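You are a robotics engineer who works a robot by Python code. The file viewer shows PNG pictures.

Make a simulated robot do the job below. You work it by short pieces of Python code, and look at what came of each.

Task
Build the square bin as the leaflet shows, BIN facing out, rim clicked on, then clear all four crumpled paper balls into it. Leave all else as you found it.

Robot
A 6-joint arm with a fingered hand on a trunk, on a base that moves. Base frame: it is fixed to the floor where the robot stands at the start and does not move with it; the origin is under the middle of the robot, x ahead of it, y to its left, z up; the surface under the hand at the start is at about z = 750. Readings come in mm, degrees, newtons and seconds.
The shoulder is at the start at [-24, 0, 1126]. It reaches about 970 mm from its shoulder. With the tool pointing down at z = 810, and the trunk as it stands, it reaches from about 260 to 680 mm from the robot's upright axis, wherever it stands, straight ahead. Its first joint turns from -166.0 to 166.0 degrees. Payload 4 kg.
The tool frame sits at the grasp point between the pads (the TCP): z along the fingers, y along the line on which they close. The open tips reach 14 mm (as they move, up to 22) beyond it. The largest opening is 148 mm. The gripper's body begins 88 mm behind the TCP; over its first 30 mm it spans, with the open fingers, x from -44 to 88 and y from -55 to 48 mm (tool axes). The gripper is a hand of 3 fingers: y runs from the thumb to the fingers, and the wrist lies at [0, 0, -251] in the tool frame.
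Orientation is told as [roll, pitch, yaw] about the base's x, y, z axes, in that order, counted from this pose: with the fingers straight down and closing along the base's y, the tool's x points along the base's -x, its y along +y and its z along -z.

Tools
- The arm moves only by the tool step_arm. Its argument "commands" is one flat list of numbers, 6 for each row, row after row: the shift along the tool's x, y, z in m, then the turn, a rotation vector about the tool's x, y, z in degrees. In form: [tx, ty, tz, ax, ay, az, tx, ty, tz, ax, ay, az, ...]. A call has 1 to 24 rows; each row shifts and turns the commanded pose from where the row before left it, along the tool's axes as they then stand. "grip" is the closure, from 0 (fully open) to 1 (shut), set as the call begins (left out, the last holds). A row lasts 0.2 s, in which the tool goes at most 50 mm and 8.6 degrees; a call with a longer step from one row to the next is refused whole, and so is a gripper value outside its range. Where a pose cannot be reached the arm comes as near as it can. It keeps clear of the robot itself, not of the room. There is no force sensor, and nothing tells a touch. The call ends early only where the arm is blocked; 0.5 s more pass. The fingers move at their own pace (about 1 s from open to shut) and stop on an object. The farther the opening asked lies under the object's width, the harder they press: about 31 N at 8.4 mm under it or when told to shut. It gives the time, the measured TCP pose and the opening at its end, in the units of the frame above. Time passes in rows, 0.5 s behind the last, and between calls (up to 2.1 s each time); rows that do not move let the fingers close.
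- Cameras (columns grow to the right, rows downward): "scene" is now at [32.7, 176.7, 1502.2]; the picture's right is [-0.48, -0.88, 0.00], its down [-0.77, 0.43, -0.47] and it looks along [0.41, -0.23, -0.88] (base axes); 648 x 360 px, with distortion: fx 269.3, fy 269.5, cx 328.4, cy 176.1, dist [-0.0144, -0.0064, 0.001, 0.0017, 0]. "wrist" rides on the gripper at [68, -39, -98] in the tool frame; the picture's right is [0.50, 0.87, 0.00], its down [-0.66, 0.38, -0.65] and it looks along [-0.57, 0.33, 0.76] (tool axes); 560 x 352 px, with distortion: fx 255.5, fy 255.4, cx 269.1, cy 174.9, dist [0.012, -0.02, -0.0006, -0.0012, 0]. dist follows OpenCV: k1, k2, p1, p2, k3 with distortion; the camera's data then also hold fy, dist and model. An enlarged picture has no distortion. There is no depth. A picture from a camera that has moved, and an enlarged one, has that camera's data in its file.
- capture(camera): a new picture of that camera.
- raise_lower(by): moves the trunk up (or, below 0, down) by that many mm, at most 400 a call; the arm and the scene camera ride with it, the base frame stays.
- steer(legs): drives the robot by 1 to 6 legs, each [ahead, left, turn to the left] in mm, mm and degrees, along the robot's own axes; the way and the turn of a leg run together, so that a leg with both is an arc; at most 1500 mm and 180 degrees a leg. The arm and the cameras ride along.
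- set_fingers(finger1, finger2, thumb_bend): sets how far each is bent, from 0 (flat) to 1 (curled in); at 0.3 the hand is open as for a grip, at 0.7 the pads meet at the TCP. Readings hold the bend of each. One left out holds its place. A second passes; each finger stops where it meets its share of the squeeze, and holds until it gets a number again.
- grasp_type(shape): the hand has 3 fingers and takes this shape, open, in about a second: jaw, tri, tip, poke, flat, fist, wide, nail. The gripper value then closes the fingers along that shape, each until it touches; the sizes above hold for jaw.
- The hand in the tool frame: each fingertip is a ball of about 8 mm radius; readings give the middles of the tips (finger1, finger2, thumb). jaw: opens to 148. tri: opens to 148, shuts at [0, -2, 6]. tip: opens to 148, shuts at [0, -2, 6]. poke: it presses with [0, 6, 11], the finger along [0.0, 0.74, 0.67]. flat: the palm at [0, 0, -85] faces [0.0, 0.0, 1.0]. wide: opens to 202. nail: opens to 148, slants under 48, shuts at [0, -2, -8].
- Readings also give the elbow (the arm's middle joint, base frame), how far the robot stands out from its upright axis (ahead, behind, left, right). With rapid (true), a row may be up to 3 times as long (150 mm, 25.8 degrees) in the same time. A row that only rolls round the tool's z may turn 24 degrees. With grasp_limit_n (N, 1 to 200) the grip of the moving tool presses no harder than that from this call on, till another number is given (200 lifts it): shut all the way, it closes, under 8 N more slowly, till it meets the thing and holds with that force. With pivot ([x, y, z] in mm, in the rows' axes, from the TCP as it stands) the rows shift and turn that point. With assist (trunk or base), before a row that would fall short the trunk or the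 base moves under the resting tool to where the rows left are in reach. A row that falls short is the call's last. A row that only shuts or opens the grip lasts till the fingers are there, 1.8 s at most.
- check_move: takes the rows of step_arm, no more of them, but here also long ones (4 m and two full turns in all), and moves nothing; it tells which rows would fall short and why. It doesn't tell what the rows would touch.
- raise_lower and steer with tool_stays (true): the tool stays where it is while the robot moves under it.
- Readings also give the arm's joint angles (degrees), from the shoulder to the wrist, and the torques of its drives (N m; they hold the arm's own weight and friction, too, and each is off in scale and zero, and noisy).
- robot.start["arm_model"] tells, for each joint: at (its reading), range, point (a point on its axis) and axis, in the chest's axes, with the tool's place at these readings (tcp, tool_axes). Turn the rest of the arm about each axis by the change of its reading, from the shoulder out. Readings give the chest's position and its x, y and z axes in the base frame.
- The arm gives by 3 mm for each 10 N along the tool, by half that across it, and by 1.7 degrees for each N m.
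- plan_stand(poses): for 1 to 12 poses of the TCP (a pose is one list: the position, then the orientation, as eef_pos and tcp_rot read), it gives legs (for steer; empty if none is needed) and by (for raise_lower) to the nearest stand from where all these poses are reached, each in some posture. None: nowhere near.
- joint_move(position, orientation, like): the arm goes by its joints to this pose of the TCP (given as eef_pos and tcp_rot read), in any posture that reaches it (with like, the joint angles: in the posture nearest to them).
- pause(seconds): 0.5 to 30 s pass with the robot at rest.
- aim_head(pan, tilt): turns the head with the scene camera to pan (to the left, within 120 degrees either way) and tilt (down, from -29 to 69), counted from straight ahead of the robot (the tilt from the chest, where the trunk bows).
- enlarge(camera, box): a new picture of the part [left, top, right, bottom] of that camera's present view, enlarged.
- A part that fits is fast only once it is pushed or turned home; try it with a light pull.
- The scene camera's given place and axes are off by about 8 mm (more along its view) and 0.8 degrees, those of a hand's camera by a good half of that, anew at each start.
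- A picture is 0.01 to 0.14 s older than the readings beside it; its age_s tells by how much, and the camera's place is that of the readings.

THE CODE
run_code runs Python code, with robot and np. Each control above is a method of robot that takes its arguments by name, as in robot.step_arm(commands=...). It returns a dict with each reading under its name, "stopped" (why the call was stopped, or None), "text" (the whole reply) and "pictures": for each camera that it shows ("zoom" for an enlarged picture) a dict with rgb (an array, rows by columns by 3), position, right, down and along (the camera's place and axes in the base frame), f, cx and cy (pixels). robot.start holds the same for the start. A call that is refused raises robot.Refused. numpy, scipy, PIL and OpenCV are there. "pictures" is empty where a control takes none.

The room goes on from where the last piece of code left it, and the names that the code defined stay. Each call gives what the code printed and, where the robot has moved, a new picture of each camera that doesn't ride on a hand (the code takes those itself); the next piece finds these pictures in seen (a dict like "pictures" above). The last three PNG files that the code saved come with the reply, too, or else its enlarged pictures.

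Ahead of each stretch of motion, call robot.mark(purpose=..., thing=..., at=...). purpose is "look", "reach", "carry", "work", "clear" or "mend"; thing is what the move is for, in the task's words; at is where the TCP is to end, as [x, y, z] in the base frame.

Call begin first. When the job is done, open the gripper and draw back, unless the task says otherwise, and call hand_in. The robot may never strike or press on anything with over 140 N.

Request:
begin()

```text
The code runs in /workdir/runs/start0.
time: 0.0
eef_pos: [277.4, -309.7, 911.1]
tcp_rot: [0.1, 0.1, 0.0]
width: 148.0
shape: jaw
bend: [0.3, 0.3, 0.3]
fingertips: [[71.6, 41.3, 5.4], [-71.2, 41.3, 5.6], [-0.2, -82.1, 5.5]]
joint angles: [46.5, 24.0, 0.0, 118.7, 10.3, 32.5, -145.0]
joint torques: [0.61, -16.09, 0.4, -2.86, -0.09, -0.03, 0.19]
elbow: [146.4, -136.4, 1433.1]
trunk travel left (down, up): [-275.0, 42.0]
robot x, y, heading: [1.7, 2.2, -0.1]
stands out: [359.0, 278.0, 350.0, 401.0]
chest position: [-54.0, 0.4, 1130.2]
chest axes: [[0.9913, 0.0, -0.1318], [0.0, 1.0, 0.0], [0.1318, 0.0, 0.9913]]
head pan, tilt: [-28.9, 62.2]
at 0 s; pictures: scene
```

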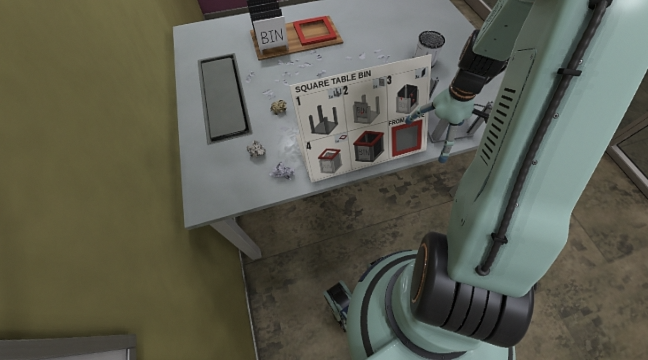

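```python
print(robot.start.keys())
print(robot.start['text'])
print(robot.start['arm_model'])
from PIL import Image
def save(p,name,scale=1):
    im=Image.fromarray(p['rgb'])
    if scale!=1: im=im.resize((int(im.width*scale),int(im.height*scale)),Image.LANCZOS)
    im.save(name)
r=robot.enlarge(camera='scene',box=[280,45,440,190]); print(r['text']); save(r['pictures']['zoom'],'a.png')
print({k:v for k,v in r['pictures']['zoom'].items() if k!='rgb'}, r['pictures']['zoom']['rgb'].shape)
r=robot.enlarge(camera='scene',box=[235,0,355,70]); save(r['pictures']['zoom'],'b.png')
r=robot.capture(camera='wrist'); save(r['pictures']['wrist'],'c.png',2)
```

```text
dict_keys(['stopped', 'text', 'time', 'eef_pos', 'tcp_rot', 'width', 'shape', 'bend', 'fingertips', 'joint angles', 'joint torques', 'elbow', 'trunk travel left (down, up)', 'robot x, y, heading', 'stands out', 'chest position', 'chest axes', 'head pan, tilt', 'pictures', 'arm_model'])
time: 0.0
eef_pos: [277.4, -309.7, 911.1]
tcp_rot: [0.1, 0.1, 0.0]
width: 148.0
shape: jaw
bend: [0.3, 0.3, 0.3]
fingertips: [[71.6, 41.3, 5.4], [-71.2, 41.3, 5.6], [-0.2, -82.1, 5.5]]
joint angles: [46.5, 24.0, 0.0, 118.7, 10.3, 32.5, -145.0]
joint torques: [0.61, -16.09, 0.4, -2.86, -0.09, -0.03, 0.19]
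elbow: [146.4, -136.4, 1433.1]
trunk travel left (down, up): [-275.0, 42.0]
robot x, y, heading: [1.7, 2.2, -0.1]
stands out: [359.0, 278.0, 350.0, 401.0]
chest position: [-54.0, 0.4, 1130.2]
chest axes: [[0.9913, 0.0, -0.1318], [0.0, 1.0, 0.0], [0.1318, 0.0, 0.9913]]
head pan, tilt: [-28.9, 62.2]
{'at': [46.54, 24.04, 0.0, 118.66, 10.26, 32.48, -144.98], 'range': [[-164.0, 164.0], [-84.0, 118.0], [0.0, 0.0], [2.0, 147.0], [-164.0, 164.0], [-115.0, 115.0], [-172.0, 172.0]], 'point': [[30.0, 0.0, -167.5], [30.0, 0.0, 0.0], [61.5, -33.2, 102.6], [158.8, -135.9, 326.4], [225.7, -206.5, 261.5], [323.6, -309.9, 74.5], [332.9, -309.9, 5.1]], 'axis': [[0.0, 0.0, -1.0], [0.7259, 0.6878, 0.0], [0.0, 0.0, 0.0], [0.7259, 0.6878, 0.0], [0.4167, -0.4398, -0.7956], [0.8118, 0.5739, 0.108], [0.1318, 0.0, -0.9913]], 'slides': [False, False, False, False, False, False, False], 'tcp': [356.7, -309.9, -174.0], 'tool_axes': [[-0.9913, 0.0, -0.1318], [0.0, 1.0, 0.0], [0.1318, 0.0, -0.9913]]}
2.46 times; it has an f, cx and cy of its own
{'position': array([  32.7,  176.7, 1502.2]), 'right': array([-0.4831, -0.8756,  0.    ]), 'down': array([-0.7746,  0.4274, -0.4661]), 'along': array([ 0.4081, -0.2252, -0.8847]), 'f': 663.3, 'cx': 245.9, 'cy': 324.9, 'age_s': 0.024} (359, 648, 3)
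at 0 s; pictures: a.png, b.png, c.png
```

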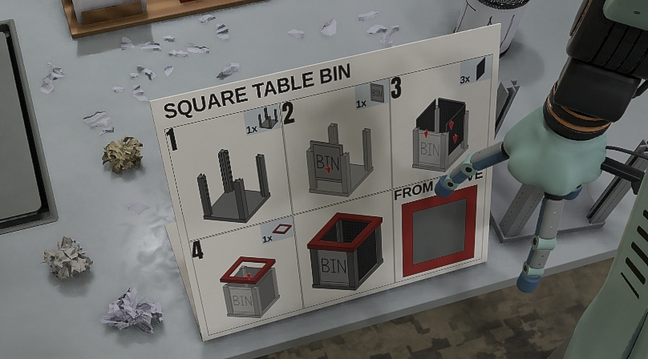

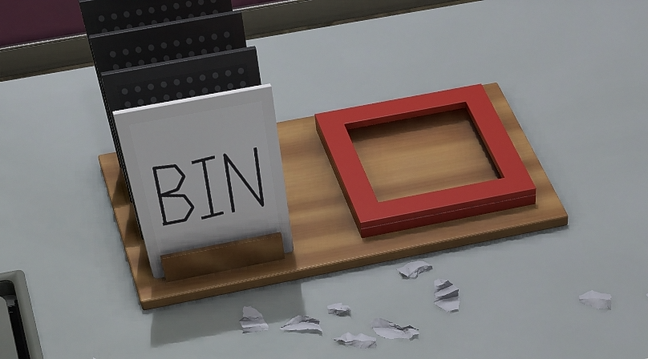

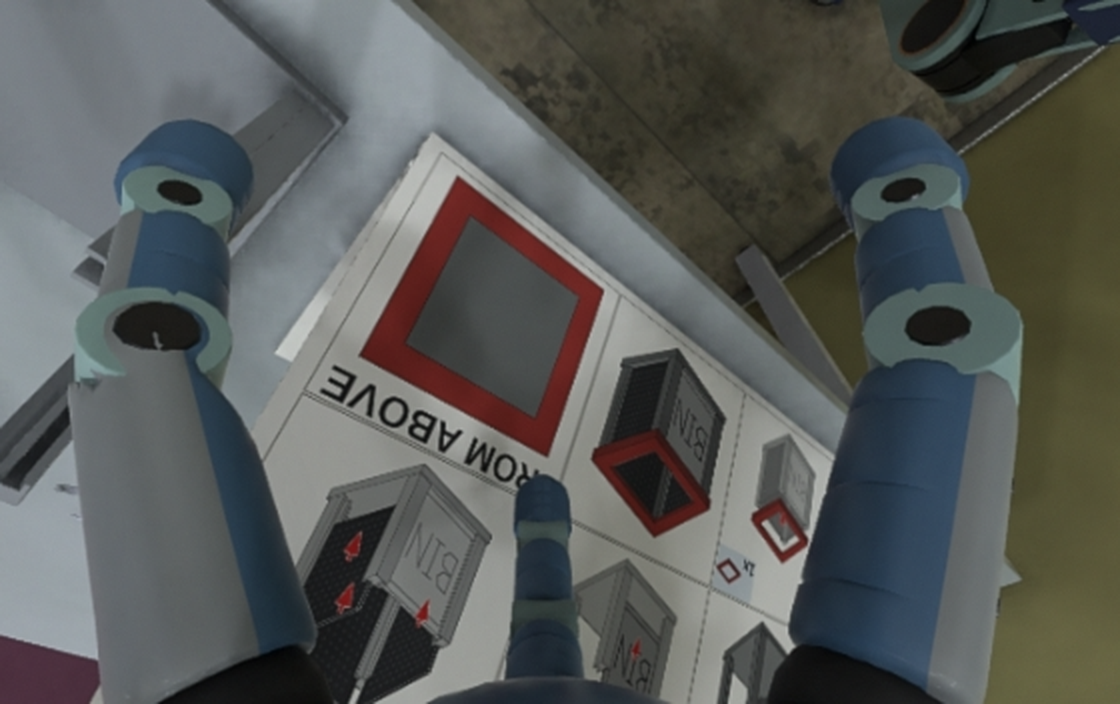

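```python
def zoom(box,name,cam='scene',scale=1.6):
    r=robot.enlarge(camera=cam,box=box); p=r['pictures']['zoom']; save(p,name,scale); return p
zoom([290,80,390,140],'a.png')
zoom([370,60,440,125],'b.png')
zoom([300,120,400,185],'c.png')
```

```text
at 0 s; pictures: a.png, b.png, c.png
```

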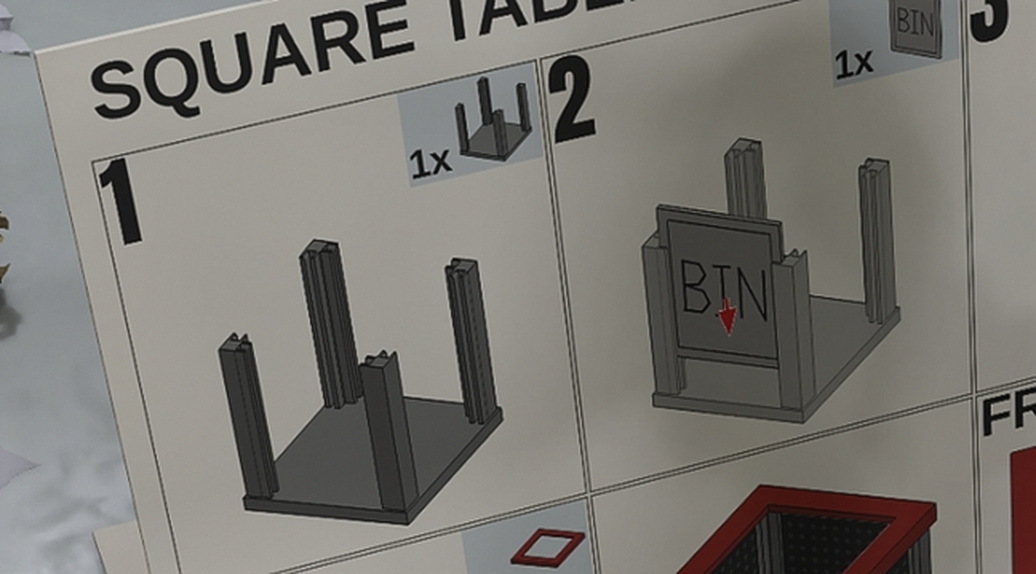

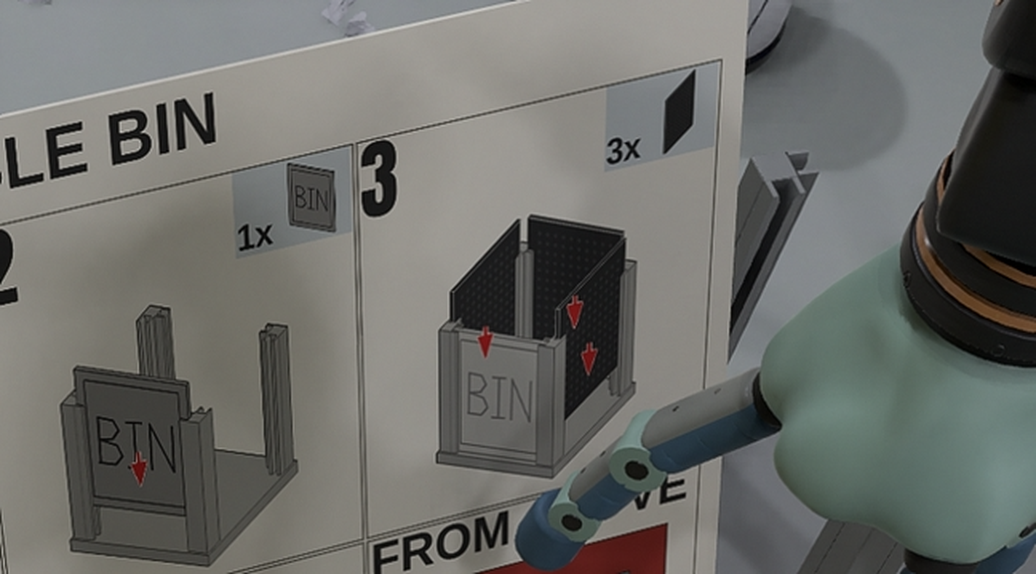

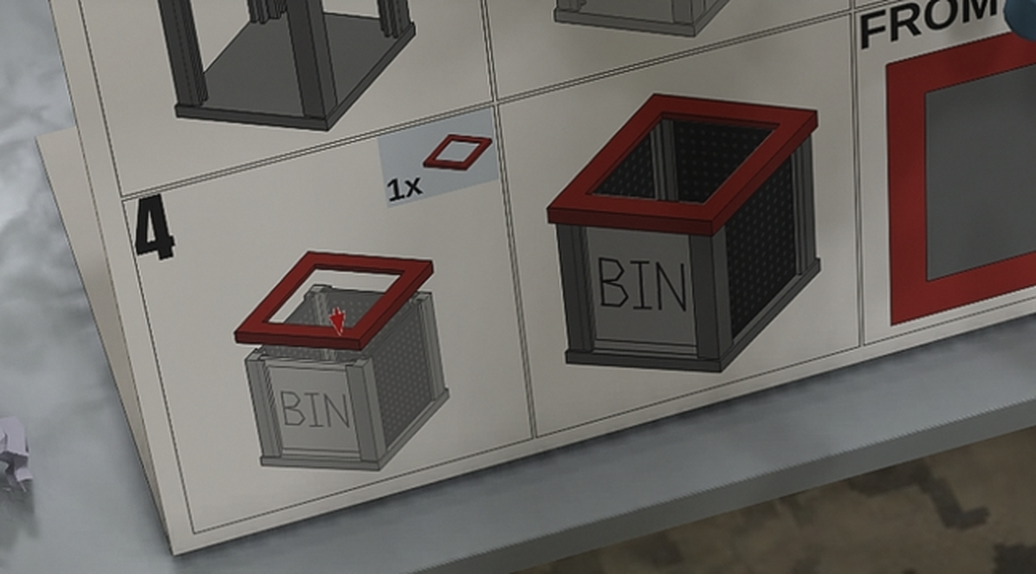

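```python
zoom([400,70,520,170],'a.png')
zoom([160,0,500,240],'b.png')
zoom([380,0,500,80],'c.png')
```

```text
at 0 s; pictures: a.png, b.png, c.png
```

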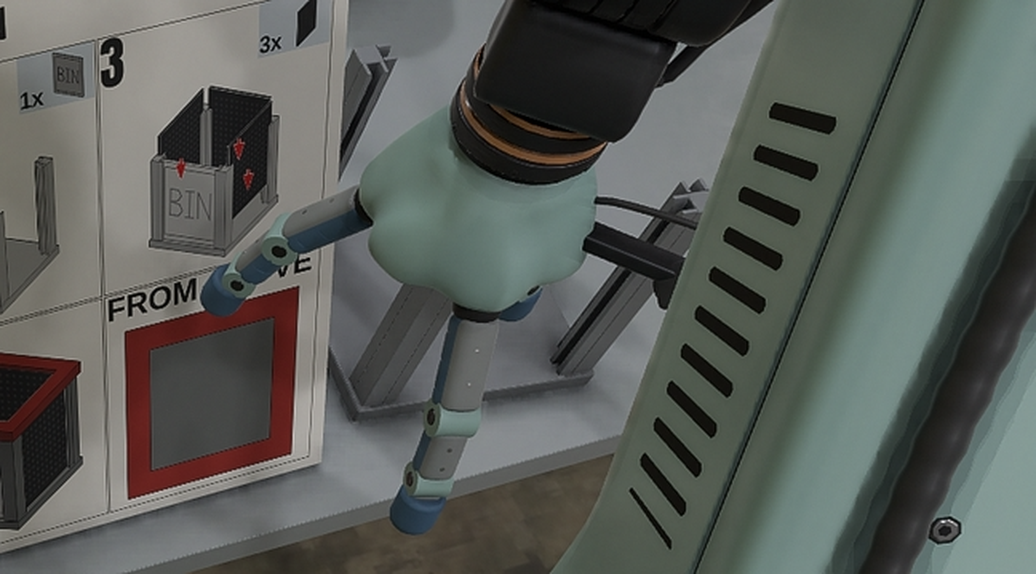

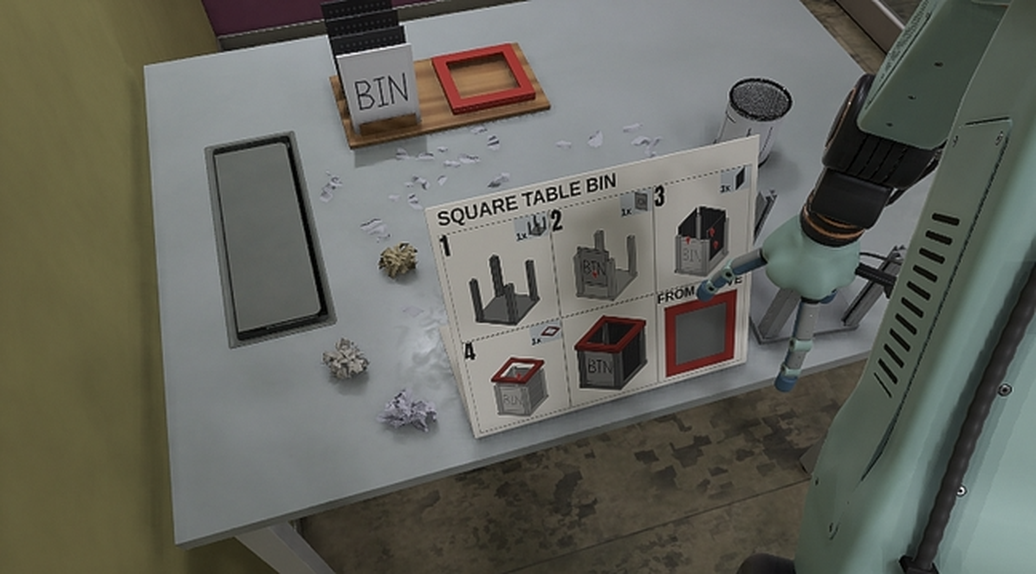

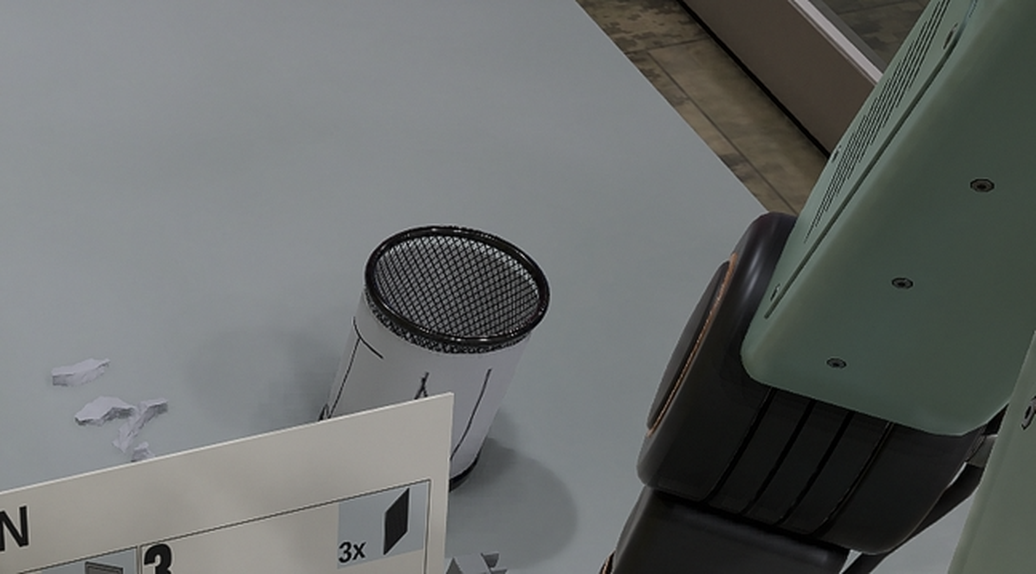

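```python
import cv2
from scipy.spatial.transform import Rotation as Rot
np.set_printoptions(precision=1,suppress=True)
def ray(p,u,v):
    if 'dist' in p and p['dist'] is not None:
        K=np.array([[p['f'],0,p['cx']],[0,p.get('fy',p['f']),p['cy']],[0,0,1]])
        x,y=cv2.undistortPoints(np.array([[[u,v]]],float),K,np.array(p['dist'],float))[0,0]
    else:
        x=(u-p['cx'])/p['f']; y=(v-p['cy'])/p['f']
    d=np.array(p['along'])+x*np.array(p['right'])+y*np.array(p['down'])
    return np.array(p['position'],float), d/np.linalg.norm(d)
def onz(p,u,v,z=750):
    o,d=ray(p,u,v); return o+d*(z-o[2])/d[2]
def proj(p,X):
    X=np.atleast_2d(X)-np.array(p['position'])
    c=np.stack([X@p['right'],X@p['down'],X@p['along']],1)
    if 'dist' in p and p['dist'] is not None:
        K=np.array([[p['f'],0,p['cx']],[0,p.get('fy',p['f']),p['cy']],[0,0,1]])
        return cv2.projectPoints(c,np.zeros(3),np.zeros(3),K,np.array(p['dist'],float))[0][:,0]
    return np.stack([p['f']*c[:,0]/c[:,2]+p['cx'],p['f']*c[:,1]/c[:,2]+p['cy']],1)
S0=robot.start['pictures']['scene']
print({k:v for k,v in S0.items() if k!='rgb'})
for n,(u,v,z) in dict(tFL=(187,227,750),tBL=(173,27,750),tF2=(470,150,750),tR=(452,0,750),tR2=(480,22,750),ball1=(279,107,770),ball2=(256,150,770),ball3=(282,172,770),leafL=(312,182,750),leafR=(426,151,750),tray1=(260,60,750),tray2=(343,43,750),tray3=(329,16,750),cup=(424,62,750),base1=(432,143,750),base2=(482,135,750)).items():
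    print(n,onz(S0,u,v,z))
```

```text
{'position': array([  32.7,  176.7, 1502.2]), 'right': array([-0.5, -0.9,  0. ]), 'down': array([-0.8,  0.4, -0.5]), 'along': array([ 0.4, -0.2, -0.9]), 'f': 269.3, 'cx': 328.4, 'cy': 176.1, 'fy': 269.5, 'dist': array([-0., -0.,  0.,  0.,  0.]), 'model': 'radial', 'age_s': 0.024}
tFL [432.1 423.4 750. ]
tBL [1395.3  235.4  750. ]
tF2 [ 237.9 -476.   750. ]
tR [  942.6 -1016.3   750. ]
tR2 [  744.9 -1010.6   750. ]
ball1 [699.2  10.2 770. ]
ball2 [567.9 150.  770. ]
ball3 [452.6 109.4 770. ]
leafL [386.2  40.1 750. ]
leafR [ 305.7 -344.3  750. ]
tray1 [988.7 -28.7 750. ]
tray2 [ 915.4 -381.4  750. ]
tray3 [1114.6 -422.6  750. ]
cup [ 652.8 -611.3  750. ]
base1 [ 321.4 -382.4  750. ]
base2 [ 264.5 -555.8  750. ]
at 0 s; pictures: none, as the robot has not moved
```

```python
robot.mark(purpose='look',thing='panels and rim on the tray',at=[277,-310,911])
r=robot.aim_head(pan=-25,tilt=35); print(r['text'])
S1=r['pictures']['scene']; save(S1,'a.png',2)
```

```text
time: 1.3
eef_pos: [277.4, -309.7, 911.1]
tcp_rot: [0.1, 0.1, 0.0]
width: 148.0
shape: jaw
bend: [0.3, 0.3, 0.3]
fingertips: [[71.6, 41.3, 5.4], [-71.2, 41.3, 5.6], [-0.2, -82.1, 5.5]]
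joint angles: [46.5, 24.0, 0.0, 118.7, 10.3, 32.5, -145.0]
joint torques: [0.29, -15.98, 1.02, -2.66, -0.1, -0.01, 0.18]
elbow: [146.4, -136.4, 1433.1]
trunk travel left (down, up): [-275.0, 42.0]
robot x, y, heading: [1.7, 2.2, -0.1]
stands out: [359.0, 278.0, 363.0, 401.0]
chest position: [-54.0, 0.4, 1130.2]
chest axes: [[0.9913, 0.0, -0.1318], [0.0, 1.0, 0.0], [0.1318, 0.0, 0.9913]]
head pan, tilt: [-24.9, 35.0]
Traceback (most recent call last):
  File "code5", line 3, in <module>
    S1=r['pictures']['scene']; save(S1,'a.png',2)
       ~~~~~~~~~~~~~^^^^^^^^^
KeyError: 'scene'
at 1 s; pictures: scene
```

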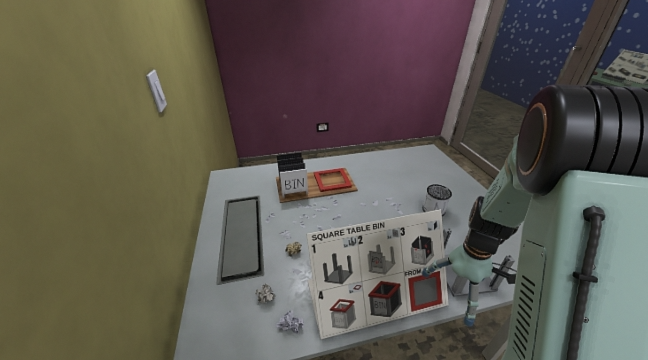

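```python
S1=robot.capture(camera='scene')['pictures']['scene']
np.set_printoptions(precision=2,suppress=True)
print({k:v for k,v in S1.items() if k!='rgb'})
for n,(u,v,z) in dict(tBL=(211,170,750),tBR=(432,145,750),tL=(174,358,750),tR=(487,189,750),tF=(310,359,750),tF2=(510,302,750),wallcorner=(238,165,0),wall2=(440,141,0),door=(500,180,0)).items():
    print(n,onz(S1,u,v,z))
Z1=zoom([265,145,365,210],'a.png')
Z2=zoom([420,230,530,320],'b.png')
print(proj(S1,np.array([[205.8,-268.4,905.7],[348.6,-268.4,905.5],[277.6,-391.8,905.6]])))
Z3=zoom([200,170,460,350],'c.png')
```

```text
{'position': array([  59.9,  169.3, 1542.3]), 'right': array([-0.42, -0.91,  0.  ]), 'down': array([-0.52,  0.24, -0.82]), 'along': array([ 0.74, -0.35, -0.57]), 'f': 269.3, 'cx': 328.4, 'cy': 176.1, 'fy': 269.5, 'dist': array([-0.01, -0.01,  0.  ,  0.  ,  0.  ]), 'model': 'radial', 'age_s': 0.044}
tBL [1402.11  235.84  750.  ]
tBR [ 1120.74 -1026.54   750.  ]
tL [501.64 413.83 750.  ]
tR [ 666.84 -955.21  750.  ]
tF [351.57  87.42 750.  ]
tF2 [ 234.59 -530.96  750.  ]
wallcorner [2651.36   26.84    0.  ]
wall2 [ 2163.2  -2321.13     0.  ]
door [ 1288.47 -2261.14     0.  ]
[[472.18 321.77]
 [429.7  273.94]
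 [483.61 277.67]]
at 1 s; pictures: a.png, b.png, c.png
```

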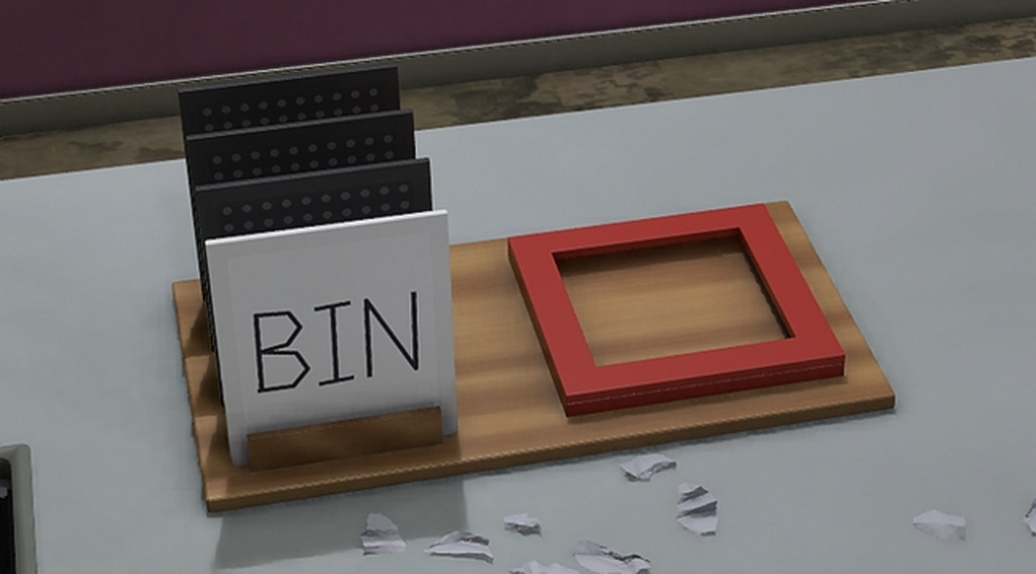

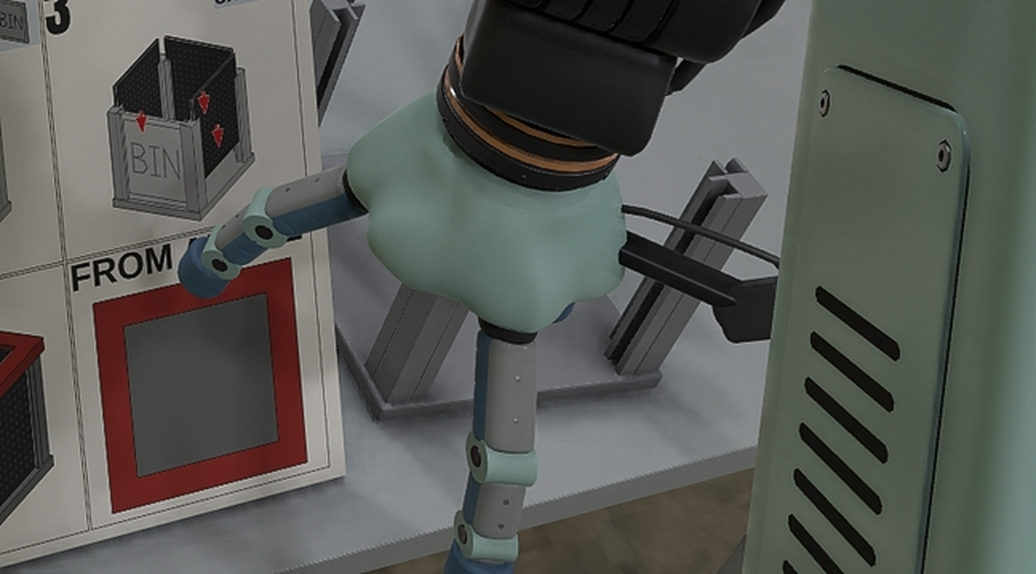

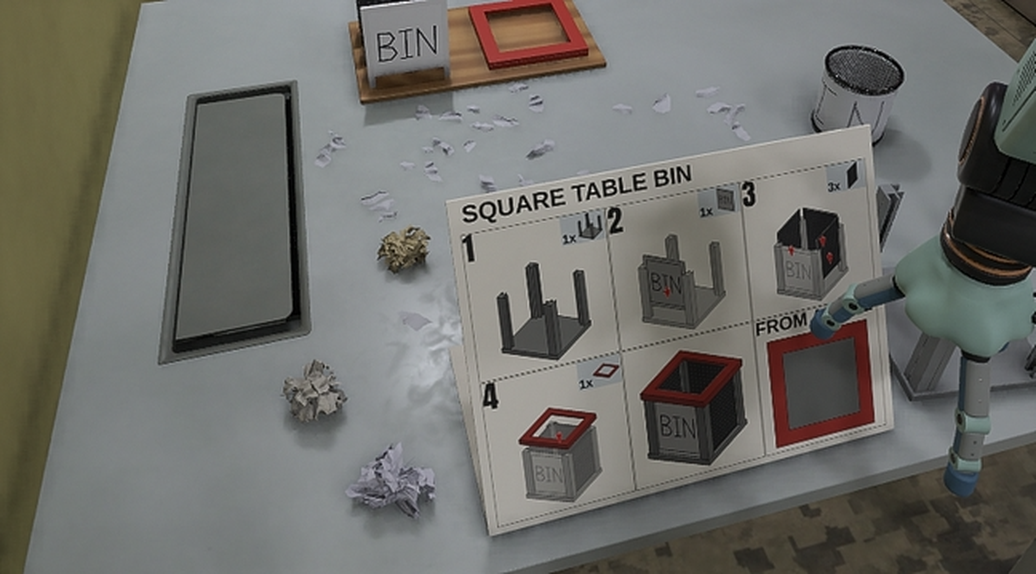

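```python
def P(p,u,v,z,s=1.6): return onz(p,(u+0.5)/s-0.5,(v+0.5)/s-0.5,z)
th=np.radians(-12); U=np.array([np.cos(th),np.sin(th),0]); V=np.array([-np.sin(th),np.cos(th),0])
def uv(X): return np.array([X@U,X@V,X[2]])
for n,(u,v,z) in dict(trayFL=(209,513,750),trayFR=(894,409,750),trayFLt=(207,500,760),trayFRt=(894,396,760),trayBL=(173,283,760),trayBR=(788,201,760),rimFLb=(567,416,760),rimFRb=(843,375,760),rimFL=(566,394,778),rimFR=(845,354,778),rimBL=(509,238,778),rimBR=(764,204,778),rimiBL=(553,253,778),rimiBR=(740,228,778),rimiFL=(596,366,778),rimiFR=(795,336,778),binBL=(232,463,760),binBR=(457,432,760)).items():
    X=P(Z1,u,v,z); print(n,X,uv(X))
for z in (880,900,920):
  print(z)
  for n,(u,v) in dict(binTL=(206,241),binTR=(447,211),p2L=(196,188),p2R=(429,159),p3L=(186,138),p3R=(413,111),p4L=(179,93),p4R=(397,67)).items():
    X=P(Z1,u,v,z); print(n,X,uv(X))
for n,(u,v,z) in dict(bFL=(381,421,750),bFR=(659,385,750)).items():
    X=P(Z2,u,v,z); print(n,X,uv(X))
for x in (700,800,900,1000,1160):
    try:
        r=robot.plan_stand(poses=[[x,0,900,0,0,90]]); print(x,r['text'])
    except Exception as e: print(e)
```

```text
trayFL [987.29 -21.58 750.  ] [970.2  184.16 750.  ]
trayFR [ 914.79 -379.9   750.  ] [ 973.79 -181.4   750.  ]
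trayFLt [985.72 -21.14 760.  ] [968.58 184.27 760.  ]
trayFRt [ 913.75 -378.59  760.  ] [ 972.5  -180.34  760.  ]
trayBL [1178.3   -58.16  760.  ] [1164.64  188.09  760.  ]
trayBR [1105.98 -416.32  760.  ] [1168.37 -177.27  760.  ]
rimFLb [ 971.65 -213.25  760.  ] [994.76  -6.58 760.  ]
rimFRb [ 941.44 -362.84  760.  ] [ 996.3  -159.18  760.  ]
rimFL [ 967.85 -211.36  778.  ] [990.65  -5.52 778.  ]
rimFR [ 936.91 -360.54  778.  ] [ 991.4  -157.87  778.  ]
rimBL [1115.03 -239.81  778.  ] [1140.53   -2.74  778.  ]
rimBR [1084.99 -388.61  778.  ] [1142.08 -154.54  778.  ]
rimiBL [1090.45 -256.67  778.  ] [1119.99  -24.34  778.  ]
rimiBR [1068.43 -364.45  778.  ] [1120.86 -134.35  778.  ]
rimiFL [ 983.34 -235.47  778.  ] [1010.81  -25.88  778.  ]
rimiFR [ 962.49 -343.92  778.  ] [1012.96 -136.29  778.  ]
binBL [1008.68  -41.22  760.  ] [995.21 169.39 760.  ]
binBR [ 983.58 -155.62  760.  ] [994.44  52.28 760.  ]
880
binTL [1035.04  -48.08  880.  ] [1022.42  168.17  880.  ]
binTR [1009.91 -166.11  880.  ] [1022.37   47.49  880.  ]
p2L [1084.04  -57.29  880.  ] [1072.27  169.34  880.  ]
p2R [1059.84 -175.4   880.  ] [1073.15   48.78  880.  ]
p3L [1133.51  -66.3   880.  ] [1122.53  170.82  880.  ]
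p3R [1108.87 -184.86  880.  ] [1123.07   49.73  880.  ]
p4L [1180.43  -75.91  880.  ] [1170.42  171.17  880.  ]
p4R [1156.95 -193.4   880.  ] [1171.88   51.37  880.  ]
900
binTL [1005.59  -41.52  900.  ] [992.25 168.47 900.  ]
binTR [ 981.22 -155.98  900.  ] [992.21  51.44 900.  ]
p2L [1053.12  -50.45  900.  ] [1040.59  169.61  900.  ]
p2R [1029.65 -164.99  900.  ] [1041.45   52.69  900.  ]
p3L [1101.09  -59.19  900.  ] [1089.34  171.04  900.  ]
p3R [1077.19 -174.16  900.  ] [1089.86   53.61  900.  ]
p4L [1146.59  -68.51  900.  ] [1135.78  171.38  900.  ]
p4R [1123.83 -182.44  900.  ] [1137.2   55.2  900. ]
920
binTL [976.15 -34.95 920.  ] [962.08 168.76 920.  ]
binTR [ 952.53 -145.85  920.  ] [962.04  55.38 920.  ]
p2L [1022.19  -43.61  920.  ] [1008.92  169.87  920.  ]
p2R [ 999.45 -154.59  920.  ] [1009.75   56.59  920.  ]
p3L [1068.67  -52.07  920.  ] [1056.15  171.26  920.  ]
p3R [1045.51 -163.47  920.  ] [1056.65   57.48  920.  ]
p4L [1112.75  -61.1   920.  ] [1101.14  171.59  920.  ]
p4R [1090.7  -171.49  920.  ] [1102.52   59.03  920.  ]
bFL [ 322.83 -386.64  750.  ] [ 396.16 -311.07  750.  ]
bFR [ 277.81 -529.55  750.  ] [ 381.84 -460.22  750.  ]
700 legs: [[150.0, 75.0, 0.0]]
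by: 0.0
800 legs: [[300.0, 75.0, 0.0]]
by: -200.0
900 legs: [[300.0, 75.0, 0.0]]
by: -200.0
1000 legs: None
by: None
1160 legs: None
by: None
at 1 s; pictures: scene
```

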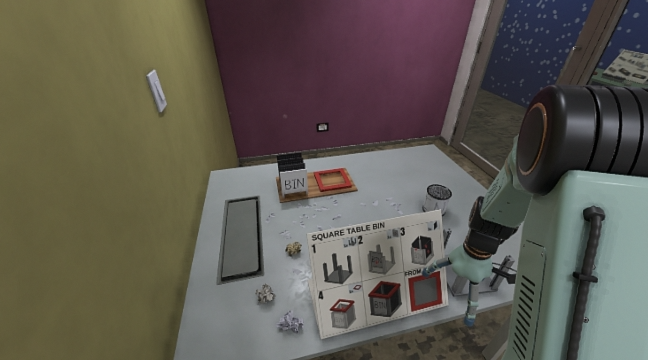

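```python
def xyz(u,v,z): return U*u+V*v+np.array([0,0,z])
def ps(poses):
    try:
        r=robot.plan_stand(poses=[list(map(float,p)) for p in poses]); return r['text'].replace('\n',' | ')
    except Exception as e: return str(e)
for nm,(u,v,z) in dict(bin=(992,110,885),p4=(1137,112,885),rim=(1066,-80,775),rimF=(1000,-80,775),base=(464,-385,900)).items():
    for yaw in (78,-102,-12):
        print(nm,yaw,ps([[*xyz(u,v,z),0,0,yaw]]))
for u in range(600,1300,50):
    print(u,ps([[*xyz(u,110,890),0,0,78]]), '||', ps([[*xyz(u,-385,890),0,0,78]]))
```

```text
bin 78 legs: None | by: None
bin -102 legs: None | by: None
bin -12 legs: None | by: None
p4 78 legs: None | by: None
p4 -102 legs: None | by: None
p4 -12 legs: None | by: None
rim 78 legs: None | by: None
rim -102 legs: None | by: None
rim -12 legs: None | by: None
rimF 78 legs: None | by: None
rimF -102 legs: None | by: None
rimF -12 legs: None | by: None
base 78 legs: [[0.0, -75.0, 0.0]] | by: 0.0
base -102 legs: [[0.0, -75.0, 0.0]] | by: 0.0
base -12 legs: [[0.0, -75.0, 0.0]] | by: 0.0
600 legs: [[75.0, 0.0, 0.0]] | by: 0.0 || legs: [[75.0, -150.0, 0.0]] | by: 0.0
650 legs: [[150.0, 0.0, 0.0]] | by: 0.0 || legs: [[150.0, -150.0, 0.0]] | by: 0.0
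700 legs: [[150.0, 0.0, 0.0]] | by: 0.0 || legs: [[225.0, -150.0, 0.0]] | by: 0.0
750 legs: [[225.0, 0.0, 0.0]] | by: 0.0 || legs: [[225.0, -225.0, 0.0]] | by: 0.0
800 legs: [[300.0, -75.0, 0.0]] | by: -200.0 || legs: [[225.0, -225.0, 0.0]] | by: 0.0
850 legs: [[300.0, -75.0, 0.0]] | by: -200.0 || legs: [[225.0, -225.0, 0.0]] | by: 0.0
900 legs: [[300.0, -75.0, 0.0]] | by: -200.0 || legs: [[225.0, -375.0, 0.0]] | by: -200.0
950 legs: None | by: None || legs: [[675.0, -1125.0, 0.0]] | by: 0.0
1000 legs: None | by: None || legs: [[675.0, -1125.0, 0.0]] | by: 0.0
1050 legs: None | by: None || legs: [[750.0, -1125.0, 0.0], [0.0, 0.0, 15.0]] | by: 0.0
1100 legs: None | by: None || legs: [[750.0, -1125.0, 0.0], [0.0, 0.0, 15.0]] | by: 0.0
1150 legs: None | by: None || legs: [[750.0, -1125.0, 0.0], [0.0, 0.0, 15.0]] | by: 0.0
1200 legs: None | by: None || legs: [[750.0, -1125.0, 0.0], [0.0, 0.0, 15.0]] | by: 0.0
1250 legs: None | by: None || legs: [[750.0, -1125.0, 0.0], [0.0, 0.0, 15.0]] | by: 0.0
at 1 s; pictures: scene
```

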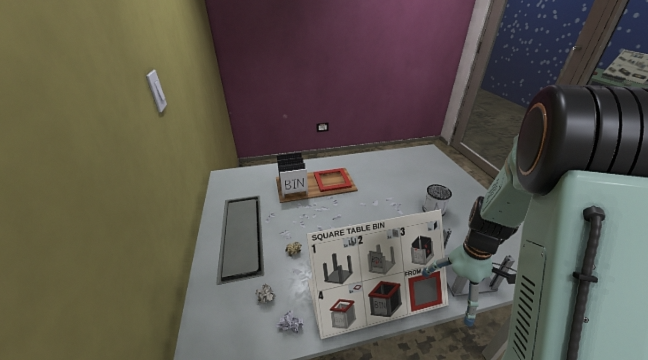

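```python
W0=robot.capture(camera='wrist')['pictures']['wrist']
print({k:v for k,v in W0.items() if k!='rgb'})
ZW0=zoom([0,0,240,260],'a.png',cam='wrist',scale=2)
ZS2=zoom([485,245,530,295],'b.png')
ZS3=zoom([425,215,480,260],'c.png')
```

```text
{'position': array([ 206.6, -349.5, 1009.5]), 'right': array([-0.5 ,  0.87,  0.  ]), 'down': array([0.66, 0.38, 0.65]), 'along': array([ 0.57,  0.33, -0.76]), 'f': 255.5, 'cx': 269.1, 'cy': 174.9, 'fy': 255.4, 'dist': array([ 0.01, -0.02, -0.  , -0.  ,  0.  ]), 'model': 'radial', 'age_s': 0.044}
at 1 s; pictures: a.png, b.png, c.png
```

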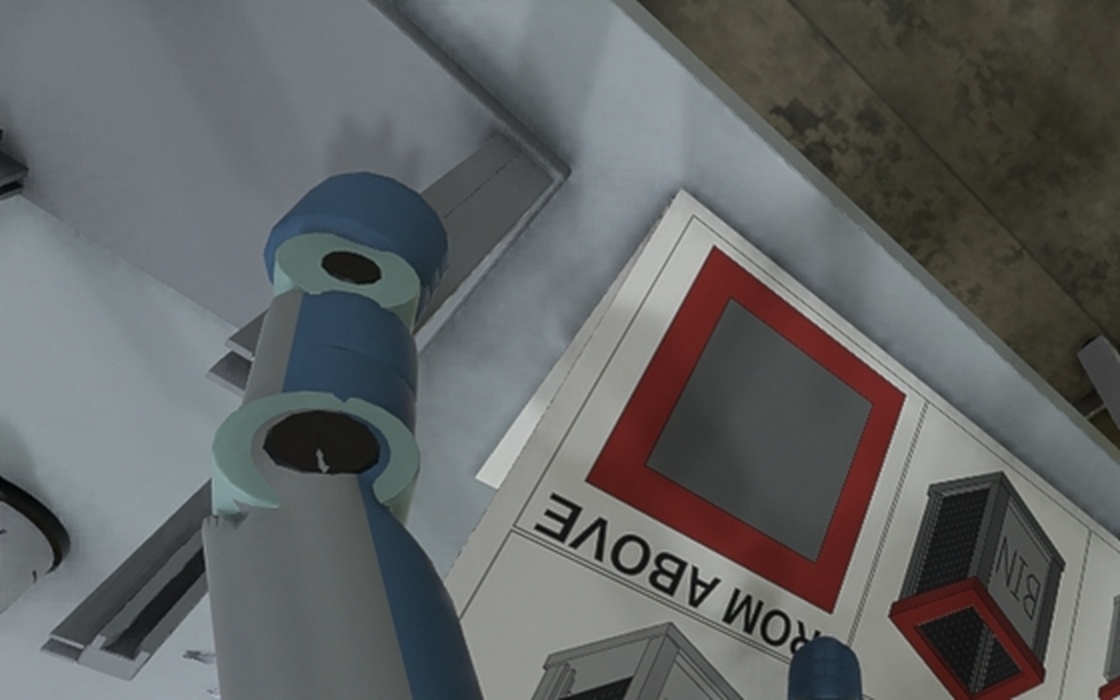

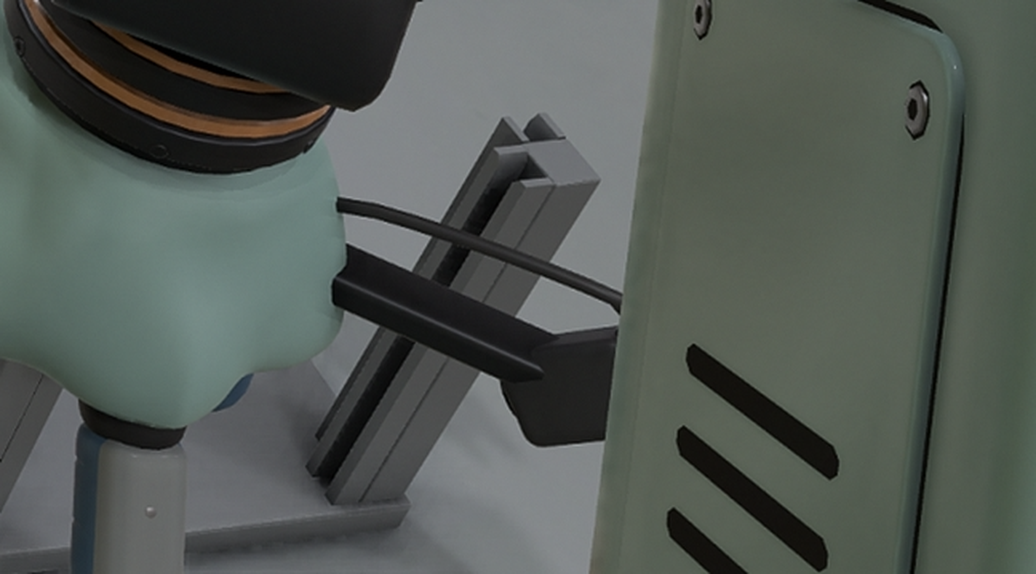

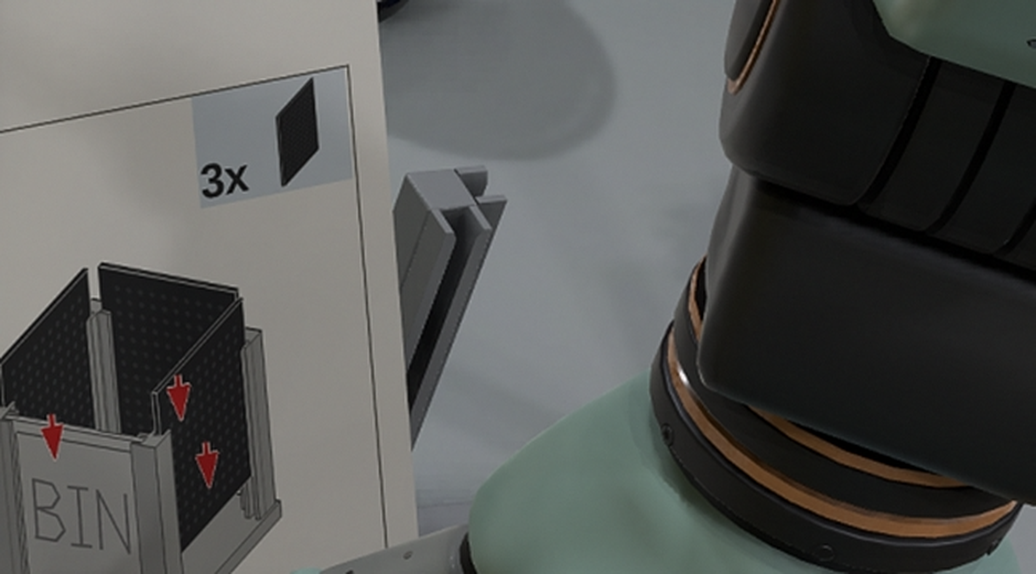

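```python
def R_(p,u,v,s=1.6): return ray(p,(u+0.5)/s-0.5,(v+0.5)/s-0.5)
def height(p,u,v,xy,s=1.6):
    o,d=R_(p,u,v,s); t=((np.array(xy[:2])-o[:2])@d[:2])/(d[:2]@d[:2]); X=o+t*d
    return X, np.linalg.norm(X[:2]-xy[:2])
def tri(rays):
    A=np.zeros((3,3));b=np.zeros(3)
    for o,d in rays:
        M=np.eye(3)-np.outer(d,d);A+=M;b+=M@o
    X=np.linalg.solve(A,b)
    return X,[float(np.linalg.norm(np.cross(X-o,d)).round(2)) for o,d in rays]
c=P(ZS2,400,524,750);print('plate bottom FR',c, height(ZS2,409,503,c))
pb=P(ZS2,404,497,758);print('post bottom',pb,height(ZS2,599,181,pb))
zt=height(ZS2,599,181,pb)[0][2]
for n,(u,v) in dict(out=(599,181),l1o=(521,183),l1root=(555,185),l1i=(525,178),g1a=(548,176),g1b=(528,153),l2i=(499,155),l2o=(495,149),inn=(528,142),l3o=(505,116),l4o=(545,113),l4root=(567,139)).items():
    print(n,P(ZS2,u,v,zt))
for n,(u,v) in dict(out=(407,173),a=(454,169),b=(484,166),c=(505,198),d=(474,203),e=(491,228),f=(452,237),g=(431,209)).items():
    print('BL',n,P(ZS3,u,v,zt))
print('FL plate corner',tri([R_(Z2,381,421),R_(ZW0,569,176,2)]))
print('leaflet corner',tri([R_(Z2,345,477),R_(ZW0,682,189,2)]))
print('BL post top c',tri([R_(ZS3,452,237),R_(ZW0,130,679,2)]),tri([R_(ZS3,505,198),R_(ZW0,42,648,2)]))
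```

```text
plate bottom FR [ 277.73 -527.86  750.  ] (array([ 278.49, -527.62,  759.31]), np.float64(0.800149078043254))
post bottom [ 280.71 -529.15  758.  ] (array([ 281.2 , -529.  ,  896.79]), np.float64(0.5055446404496919))
out [ 281.2  -529.    896.79]
l1o [ 289.17 -510.39  896.79]
l1root [ 285.11 -517.68  896.79]
l1i [ 289.78 -512.72  896.79]
g1a [ 287.71 -518.62  896.79]
g1b [ 294.68 -520.55  896.79]
l2i [ 297.4  -513.21  896.79]
l2o [ 299.11 -513.99  896.79]
inn [ 297.   -523.73  896.79]
l3o [ 305.09 -525.89  896.79]
l4o [ 301.35 -536.23  896.79]
l4root [ 293.39 -533.75  896.79]
BL out [ 465.61 -435.98  896.79]
BL a [ 461.57 -448.01  896.79]
BL b [ 459.1  -455.82  896.79]
BL c [ 448.46 -452.22  896.79]
BL d [ 450.5  -443.74  896.79]
BL e [ 442.26 -441.2   896.79]
BL f [ 444.13 -429.97  896.79]
BL g [ 453.56 -432.27  896.79]
FL plate corner (array([ 324.8 , -391.6 ,  742.62]), [0.47, 0.47])
leaflet corner (array([ 308.98, -352.54,  743.22]), [1.78, 1.78])
BL post top c (array([ 441.67, -428.94,  904.33]), [4.38, 4.38]) (array([ 447.9 , -453.69,  899.83]), [3.16, 3.16])
at 1 s; pictures: none, as the robot has not moved
```

```python
A=P(Z3,491,536,750);B=P(Z3,893,429,750);print(A,B,uv(A),uv(B))
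e=(B-A)/np.linalg.norm(B-A)
for (u,v),Q in (((446,200),A),((868,126),B)):
    o,d=R_(Z3,u,v);t=((Q-o)@e)/(d@e);X=o+t*d;print('top',X,uv(X))
print('cup',P(Z3,848,143,750),P(Z3,812,120,750),P(Z3,865,68,850),P(Z3,865,68,860))
AM=robot.start['arm_model']
q0=np.array(AM['at']);PT=np.array(AM['point']);AX=np.array(AM['axis']);RG=np.array(AM['range'])
T0=np.eye(4);T0[:3,:3]=np.array(AM['tool_axes']).T;T0[:3,3]=AM['tcp']
def chestT(r):
    T=np.eye(4);T[:3,:3]=np.array(r['chest axes']).T;T[:3,3]=r['chest position'];return T
def fk(q,C,full=False):
    T=np.eye(4);pts=[]
    for i in range(7):
        pts.append((C@T@np.r_[PT[i],1])[:3])
        if i==2: continue
        R=Rot.from_rotvec(AX[i]/np.linalg.norm(AX[i])*np.radians(q[i]-q0[i])).as_matrix()
        M=np.eye(4);M[:3,:3]=R;M[:3,3]=PT[i]-R@PT[i];T=T@M
    return (C@T@T0,np.array(pts)) if full else C@T@T0
RD=np.diag([-1.,1,-1])
def Rof(rpy): return Rot.from_euler('xyz',rpy,degrees=True).as_matrix()@RD
def rpyof(R): return Rot.from_matrix(R@RD).as_euler('xyz',degrees=True)
from scipy.optimize import least_squares
def ik(p,R,C,qi):
    idx=[0,1,3,4,5,6]
    def f(x):
        q=np.zeros(7);q[idx]=x;T=fk(q,C)
        return np.r_[T[:3,3]-p,200*Rot.from_matrix(T[:3,:3]@R.T).as_rotvec()]
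    s=least_squares(f,np.clip(np.array(qi,float)[idx],RG[idx,0]+.01,RG[idx,1]-.01),bounds=(RG[idx,0],RG[idx,1]))
    q=np.zeros(7);q[idx]=s.x;return q,np.linalg.norm(s.fun)
C0=chestT(robot.start)
print(fk(q0,C0,True))
print(robot.check_move(commands=[-0.45,0.3,0,0,0,0])['text'])
print(robot.check_move(commands=[-0.6,0.3,0,0,0,0])['text'])
```

```text
[385.04  41.22 750.  ] [ 310.11 -348.25  750.  ] [368.06 120.37 750.  ] [ 375.74 -276.17  750.  ]
top [ 533.78   12.61 1011.62] [ 519.49  123.31 1011.62]
top [ 457.09 -376.53 1008.9 ] [ 525.39 -273.26 1008.9 ]
cup [ 635.37 -592.34  750.  ] [ 692.12 -579.86  750.  ] [ 663.12 -617.8   850.  ] [ 654.41 -606.43  860.  ]
(array([[  -1.  ,    0.  ,    0.  ,  276.66],
       [   0.  ,    1.  ,    0.  , -309.5 ],
       [   0.  ,    0.  ,   -1.  ,  910.7 ],
       [   0.  ,    0.  ,    0.  ,    1.  ]]), array([[ -46.34,    0.4 ,  960.2 ],
       [ -24.26,    0.4 , 1126.25],
       [  20.49,  -32.8 , 1223.8 ],
       [ 146.44, -135.5 , 1432.83],
       [ 204.2 , -206.1 , 1359.68],
       [ 276.6 , -309.5 , 1161.4 ],
       [ 276.68, -309.5 , 1091.38]]))
would fall short: row 1 (row 1: the arm is stretched; short by 33.0 mm and 0.0 degrees; no clear posture reaches the last pose from here; it does with the base 100.0 mm ahead and 0.0 to the left; it does with the tool turned by [21.0, -21.0, 0.0] degrees about the base axes; with assist the robot looks for a place from which the rows are in reach)
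fingertips at the last pose, as now bent (base frame): [[656.0, 31.0, 904.0], [798.0, 31.0, 904.0], [727.0, -92.0, 904.0]]
would fall short: row 1 (row 1: the arm is stretched; short by 206.0 mm and 0.0 degrees; no clear posture reaches the last pose from here; it does with the base 300.0 mm ahead and 0.0 to the left; with assist the robot looks for a place from which the rows are in reach)
fingertips at the last pose, as now bent (base frame): [[806.0, 31.0, 904.0], [948.0, 31.0, 904.0], [877.0, -92.0, 904.0]]
at 1 s; pictures: scene
```

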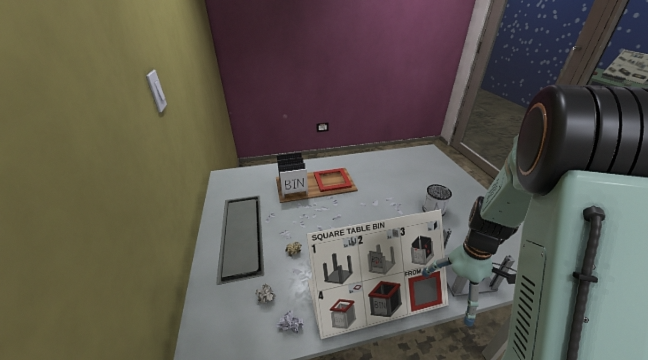

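```python
from scipy.spatial.transform import Slerp
ST=dict(robot.start)
def upd(r):
    for k,v in r.items():
        if k not in('pictures','text'): ST[k]=v
    return r
def brief(r):
    print('t',r['time'],'stopped:',r['stopped'],'| pos',r['eef_pos'],'rot',r['tcp_rot'],'w',r['width'],'| q',r['joint angles'],'| tau',r['joint torques'],'| robot',r['robot x, y, heading'],'trunk',r['trunk travel left (down, up)'])
def cur(): return np.array(ST['eef_pos'],float),Rof(ST['tcp_rot'])
def path(wps,v=40,w=7.5,blend=40,start=None,ease=1.5):
    p0,R0=start or cur()
    ps_=[p0]+[np.array(a[0],float) for a in wps];Rs=[R0]
    for a in wps: Rs.append(Rs[-1] if a[1] is None else a[1])
    ts=[0]
    for i in range(1,len(ps_)):
        vv=wps[i-1][2] if len(wps[i-1])>2 else v
        ang=np.degrees(Rot.from_matrix(Rs[i-1].T@Rs[i]).magnitude())
        ts.append(ts[-1]+max(np.linalg.norm(ps_[i]-ps_[i-1])/vv,ang/w,1e-3))
    ts=np.array(ts);T=ts[-1];sl=Slerp(ts,Rot.from_matrix(np.array(Rs)));PS=np.array(ps_)
    pos=lambda t:np.stack([np.interp(t,ts,PS[:,k]) for k in range(3)],-1)
    n=int(np.ceil(T+ease));ww=n-T
    out=[]
    for k in range(1,n+1):
        tt=np.clip(np.linspace(k-ww,k,15),0,T)   # moving average: eases in/out and rounds corners
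        out.append((pos(tt).mean(0),sl(tt).mean().as_matrix()))
    return (p0,R0),out
def rows_of(start,poses):
    p,R=start;rows=[]
    for p1,R1 in poses:
        rows.append(np.r_[R.T@(p1-p)/1000,np.degrees(Rot.from_matrix(R.T@R1).as_rotvec())]);p,R=p1,R1
    return np.array(rows)
def simulate(poses):
    q=np.array(ST['joint angles']);C=chestT(ST);Q=[];E=[]
    for p,R in poses:
        q,e=ik(p,R,C,q);Q.append(q);E.append(e)
    Q=np.array(Q);return Q,max(E)
def move(wps,grip=None,dry=False,v=40,w=7.5,ease=1.5,start=None,hold=0,**kw):
    st,poses=path(wps,v,w,start=start,ease=ease);rows=rows_of(st,poses)
    if hold: rows=np.vstack([rows,np.zeros((hold,6))])
    if dry:
        Q,e=simulate(poses);print('rows',len(rows),'ik err',round(e,1),'qmin',Q.min(0),'qmax',Q.max(0),'qend',Q[-1])
        print(robot.check_move(commands=rows[:24].ravel().tolist())['text']);return
    for i in range(0,len(rows),24):
        a=dict(commands=rows[i:i+24].ravel().tolist(),**kw)
        if grip is not None and i==0: a['grip']=float(grip)
        r=upd(robot.step_arm(**a))
        if r['stopped']: print(r['text']);break
    brief(r);return r
def Rz(a): return Rot.from_euler('z',a,degrees=True).as_matrix()
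def tool(yhead,tiltx=0,tilty=0):
    return Rof([0,0,yhead-90])@Rot.from_euler('xy',[tiltx,tilty],degrees=True).as_matrix()
wp=[([285,-295,965],None),([330,-130,1000],tool(115))]
move(wp,dry=True)
robot.mark(purpose='reach',thing='bin base',at=[330,-130,1000])
r=move(wp,grip=0.55)
print(r['text'])
robot.mark(purpose='look',thing='way round the table',at=[330,-130,1000])
r=upd(robot.aim_head(pan=-70,tilt=45))
```

```text
rows 8 ik err 0.0 qmin [  21.28    5.55    0.    118.41    4.11   34.01 -144.16] qmax [  46.25   22.84    0.    125.62    9.79   41.83 -139.19] qend [  21.28    5.55    0.    125.62    4.11   41.83 -139.19]
every row is in reach
fingertips at the last pose, as now bent (base frame): [[247.0, -123.0, 993.0], [376.0, -63.0, 993.0], [364.0, -204.0, 993.0]]
t 3.5 stopped: None | pos [327.4, -129.0, 999.1] rot [-0.2, -0.1, 25.0] w 65.2 | q [21.1, 5.2, 0.0, 126.2, 4.0, 41.5, -138.9] | tau [-0.83, -11.77, 0.51, -3.51, -0.12, 0.04, 0.14] | robot [1.7, 2.2, -0.1] trunk [-275.0, 42.0]
time: 3.5
eef_pos: [327.4, -129.0, 999.1]
tcp_rot: [-0.2, -0.1, 25.0]
width: 65.2
shape: jaw
bend: [0.53, 0.53, 0.52]
fingertips: [[34.5, 19.6, 5.6], [-35.4, 20.3, 5.3], [1.1, -41.9, 6.8]]
joint angles: [21.1, 5.2, 0.0, 126.2, 4.0, 41.5, -138.9]
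joint torques: [-0.83, -11.77, 0.51, -3.51, -0.12, 0.04, 0.14]
elbow: [93.3, -26.5, 1483.5]
joints allow a turn about the tool's z of: [310.0, -30.0]
trunk travel left (down, up): [-275.0, 42.0]
robot x, y, heading: [1.7, 2.2, -0.1]
stands out: [386.0, 278.0, 362.0, 260.0]
chest position: [-54.1, 0.4, 1130.2]
chest axes: [[0.9913, 0.0, -0.1318], [0.0, 1.0, 0.0], [0.1318, 0.0, 0.9913]]
head pan, tilt: [-24.9, 35.0]
at 5 s; pictures: scene
```

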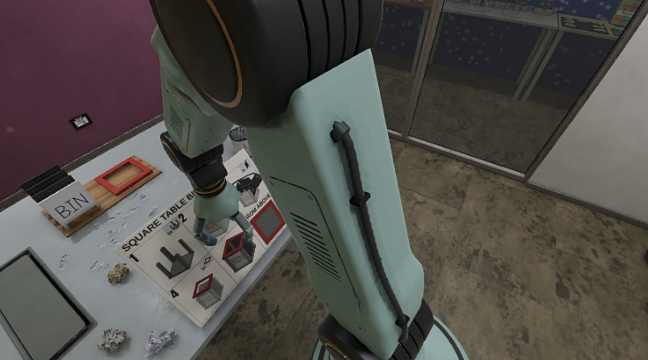

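```python
S2=seen['scene']
for n,(u,v) in dict(w1=(400,139),w2=(527,187),w3=(647,228),dark=(645,262),f=(640,355)).items():
    X=onz(S2,u,v,0);print(n,X,uv(X))
zoom([560,200,648,300],'a.png')
W1=robot.capture(camera='wrist')['pictures']['wrist'];save(W1,'b.png',2)
```

```text
w1 [   63.34 -1996.32     0.  ] [  477.01 -1939.53     0.  ]
w2 [ -965.21 -1723.65     0.  ] [ -585.75 -1886.66     0.  ]
w3 [-1716.62 -1585.66     0.  ] [-1349.43 -1907.92     0.  ]
dark [-1589.56 -1272.3      0.  ] [-1290.3  -1574.99     0.  ]
f [-1353.03  -658.4      0.  ] [-1186.58  -925.32     0.  ]
at 5 s; pictures: a.png, b.png
```

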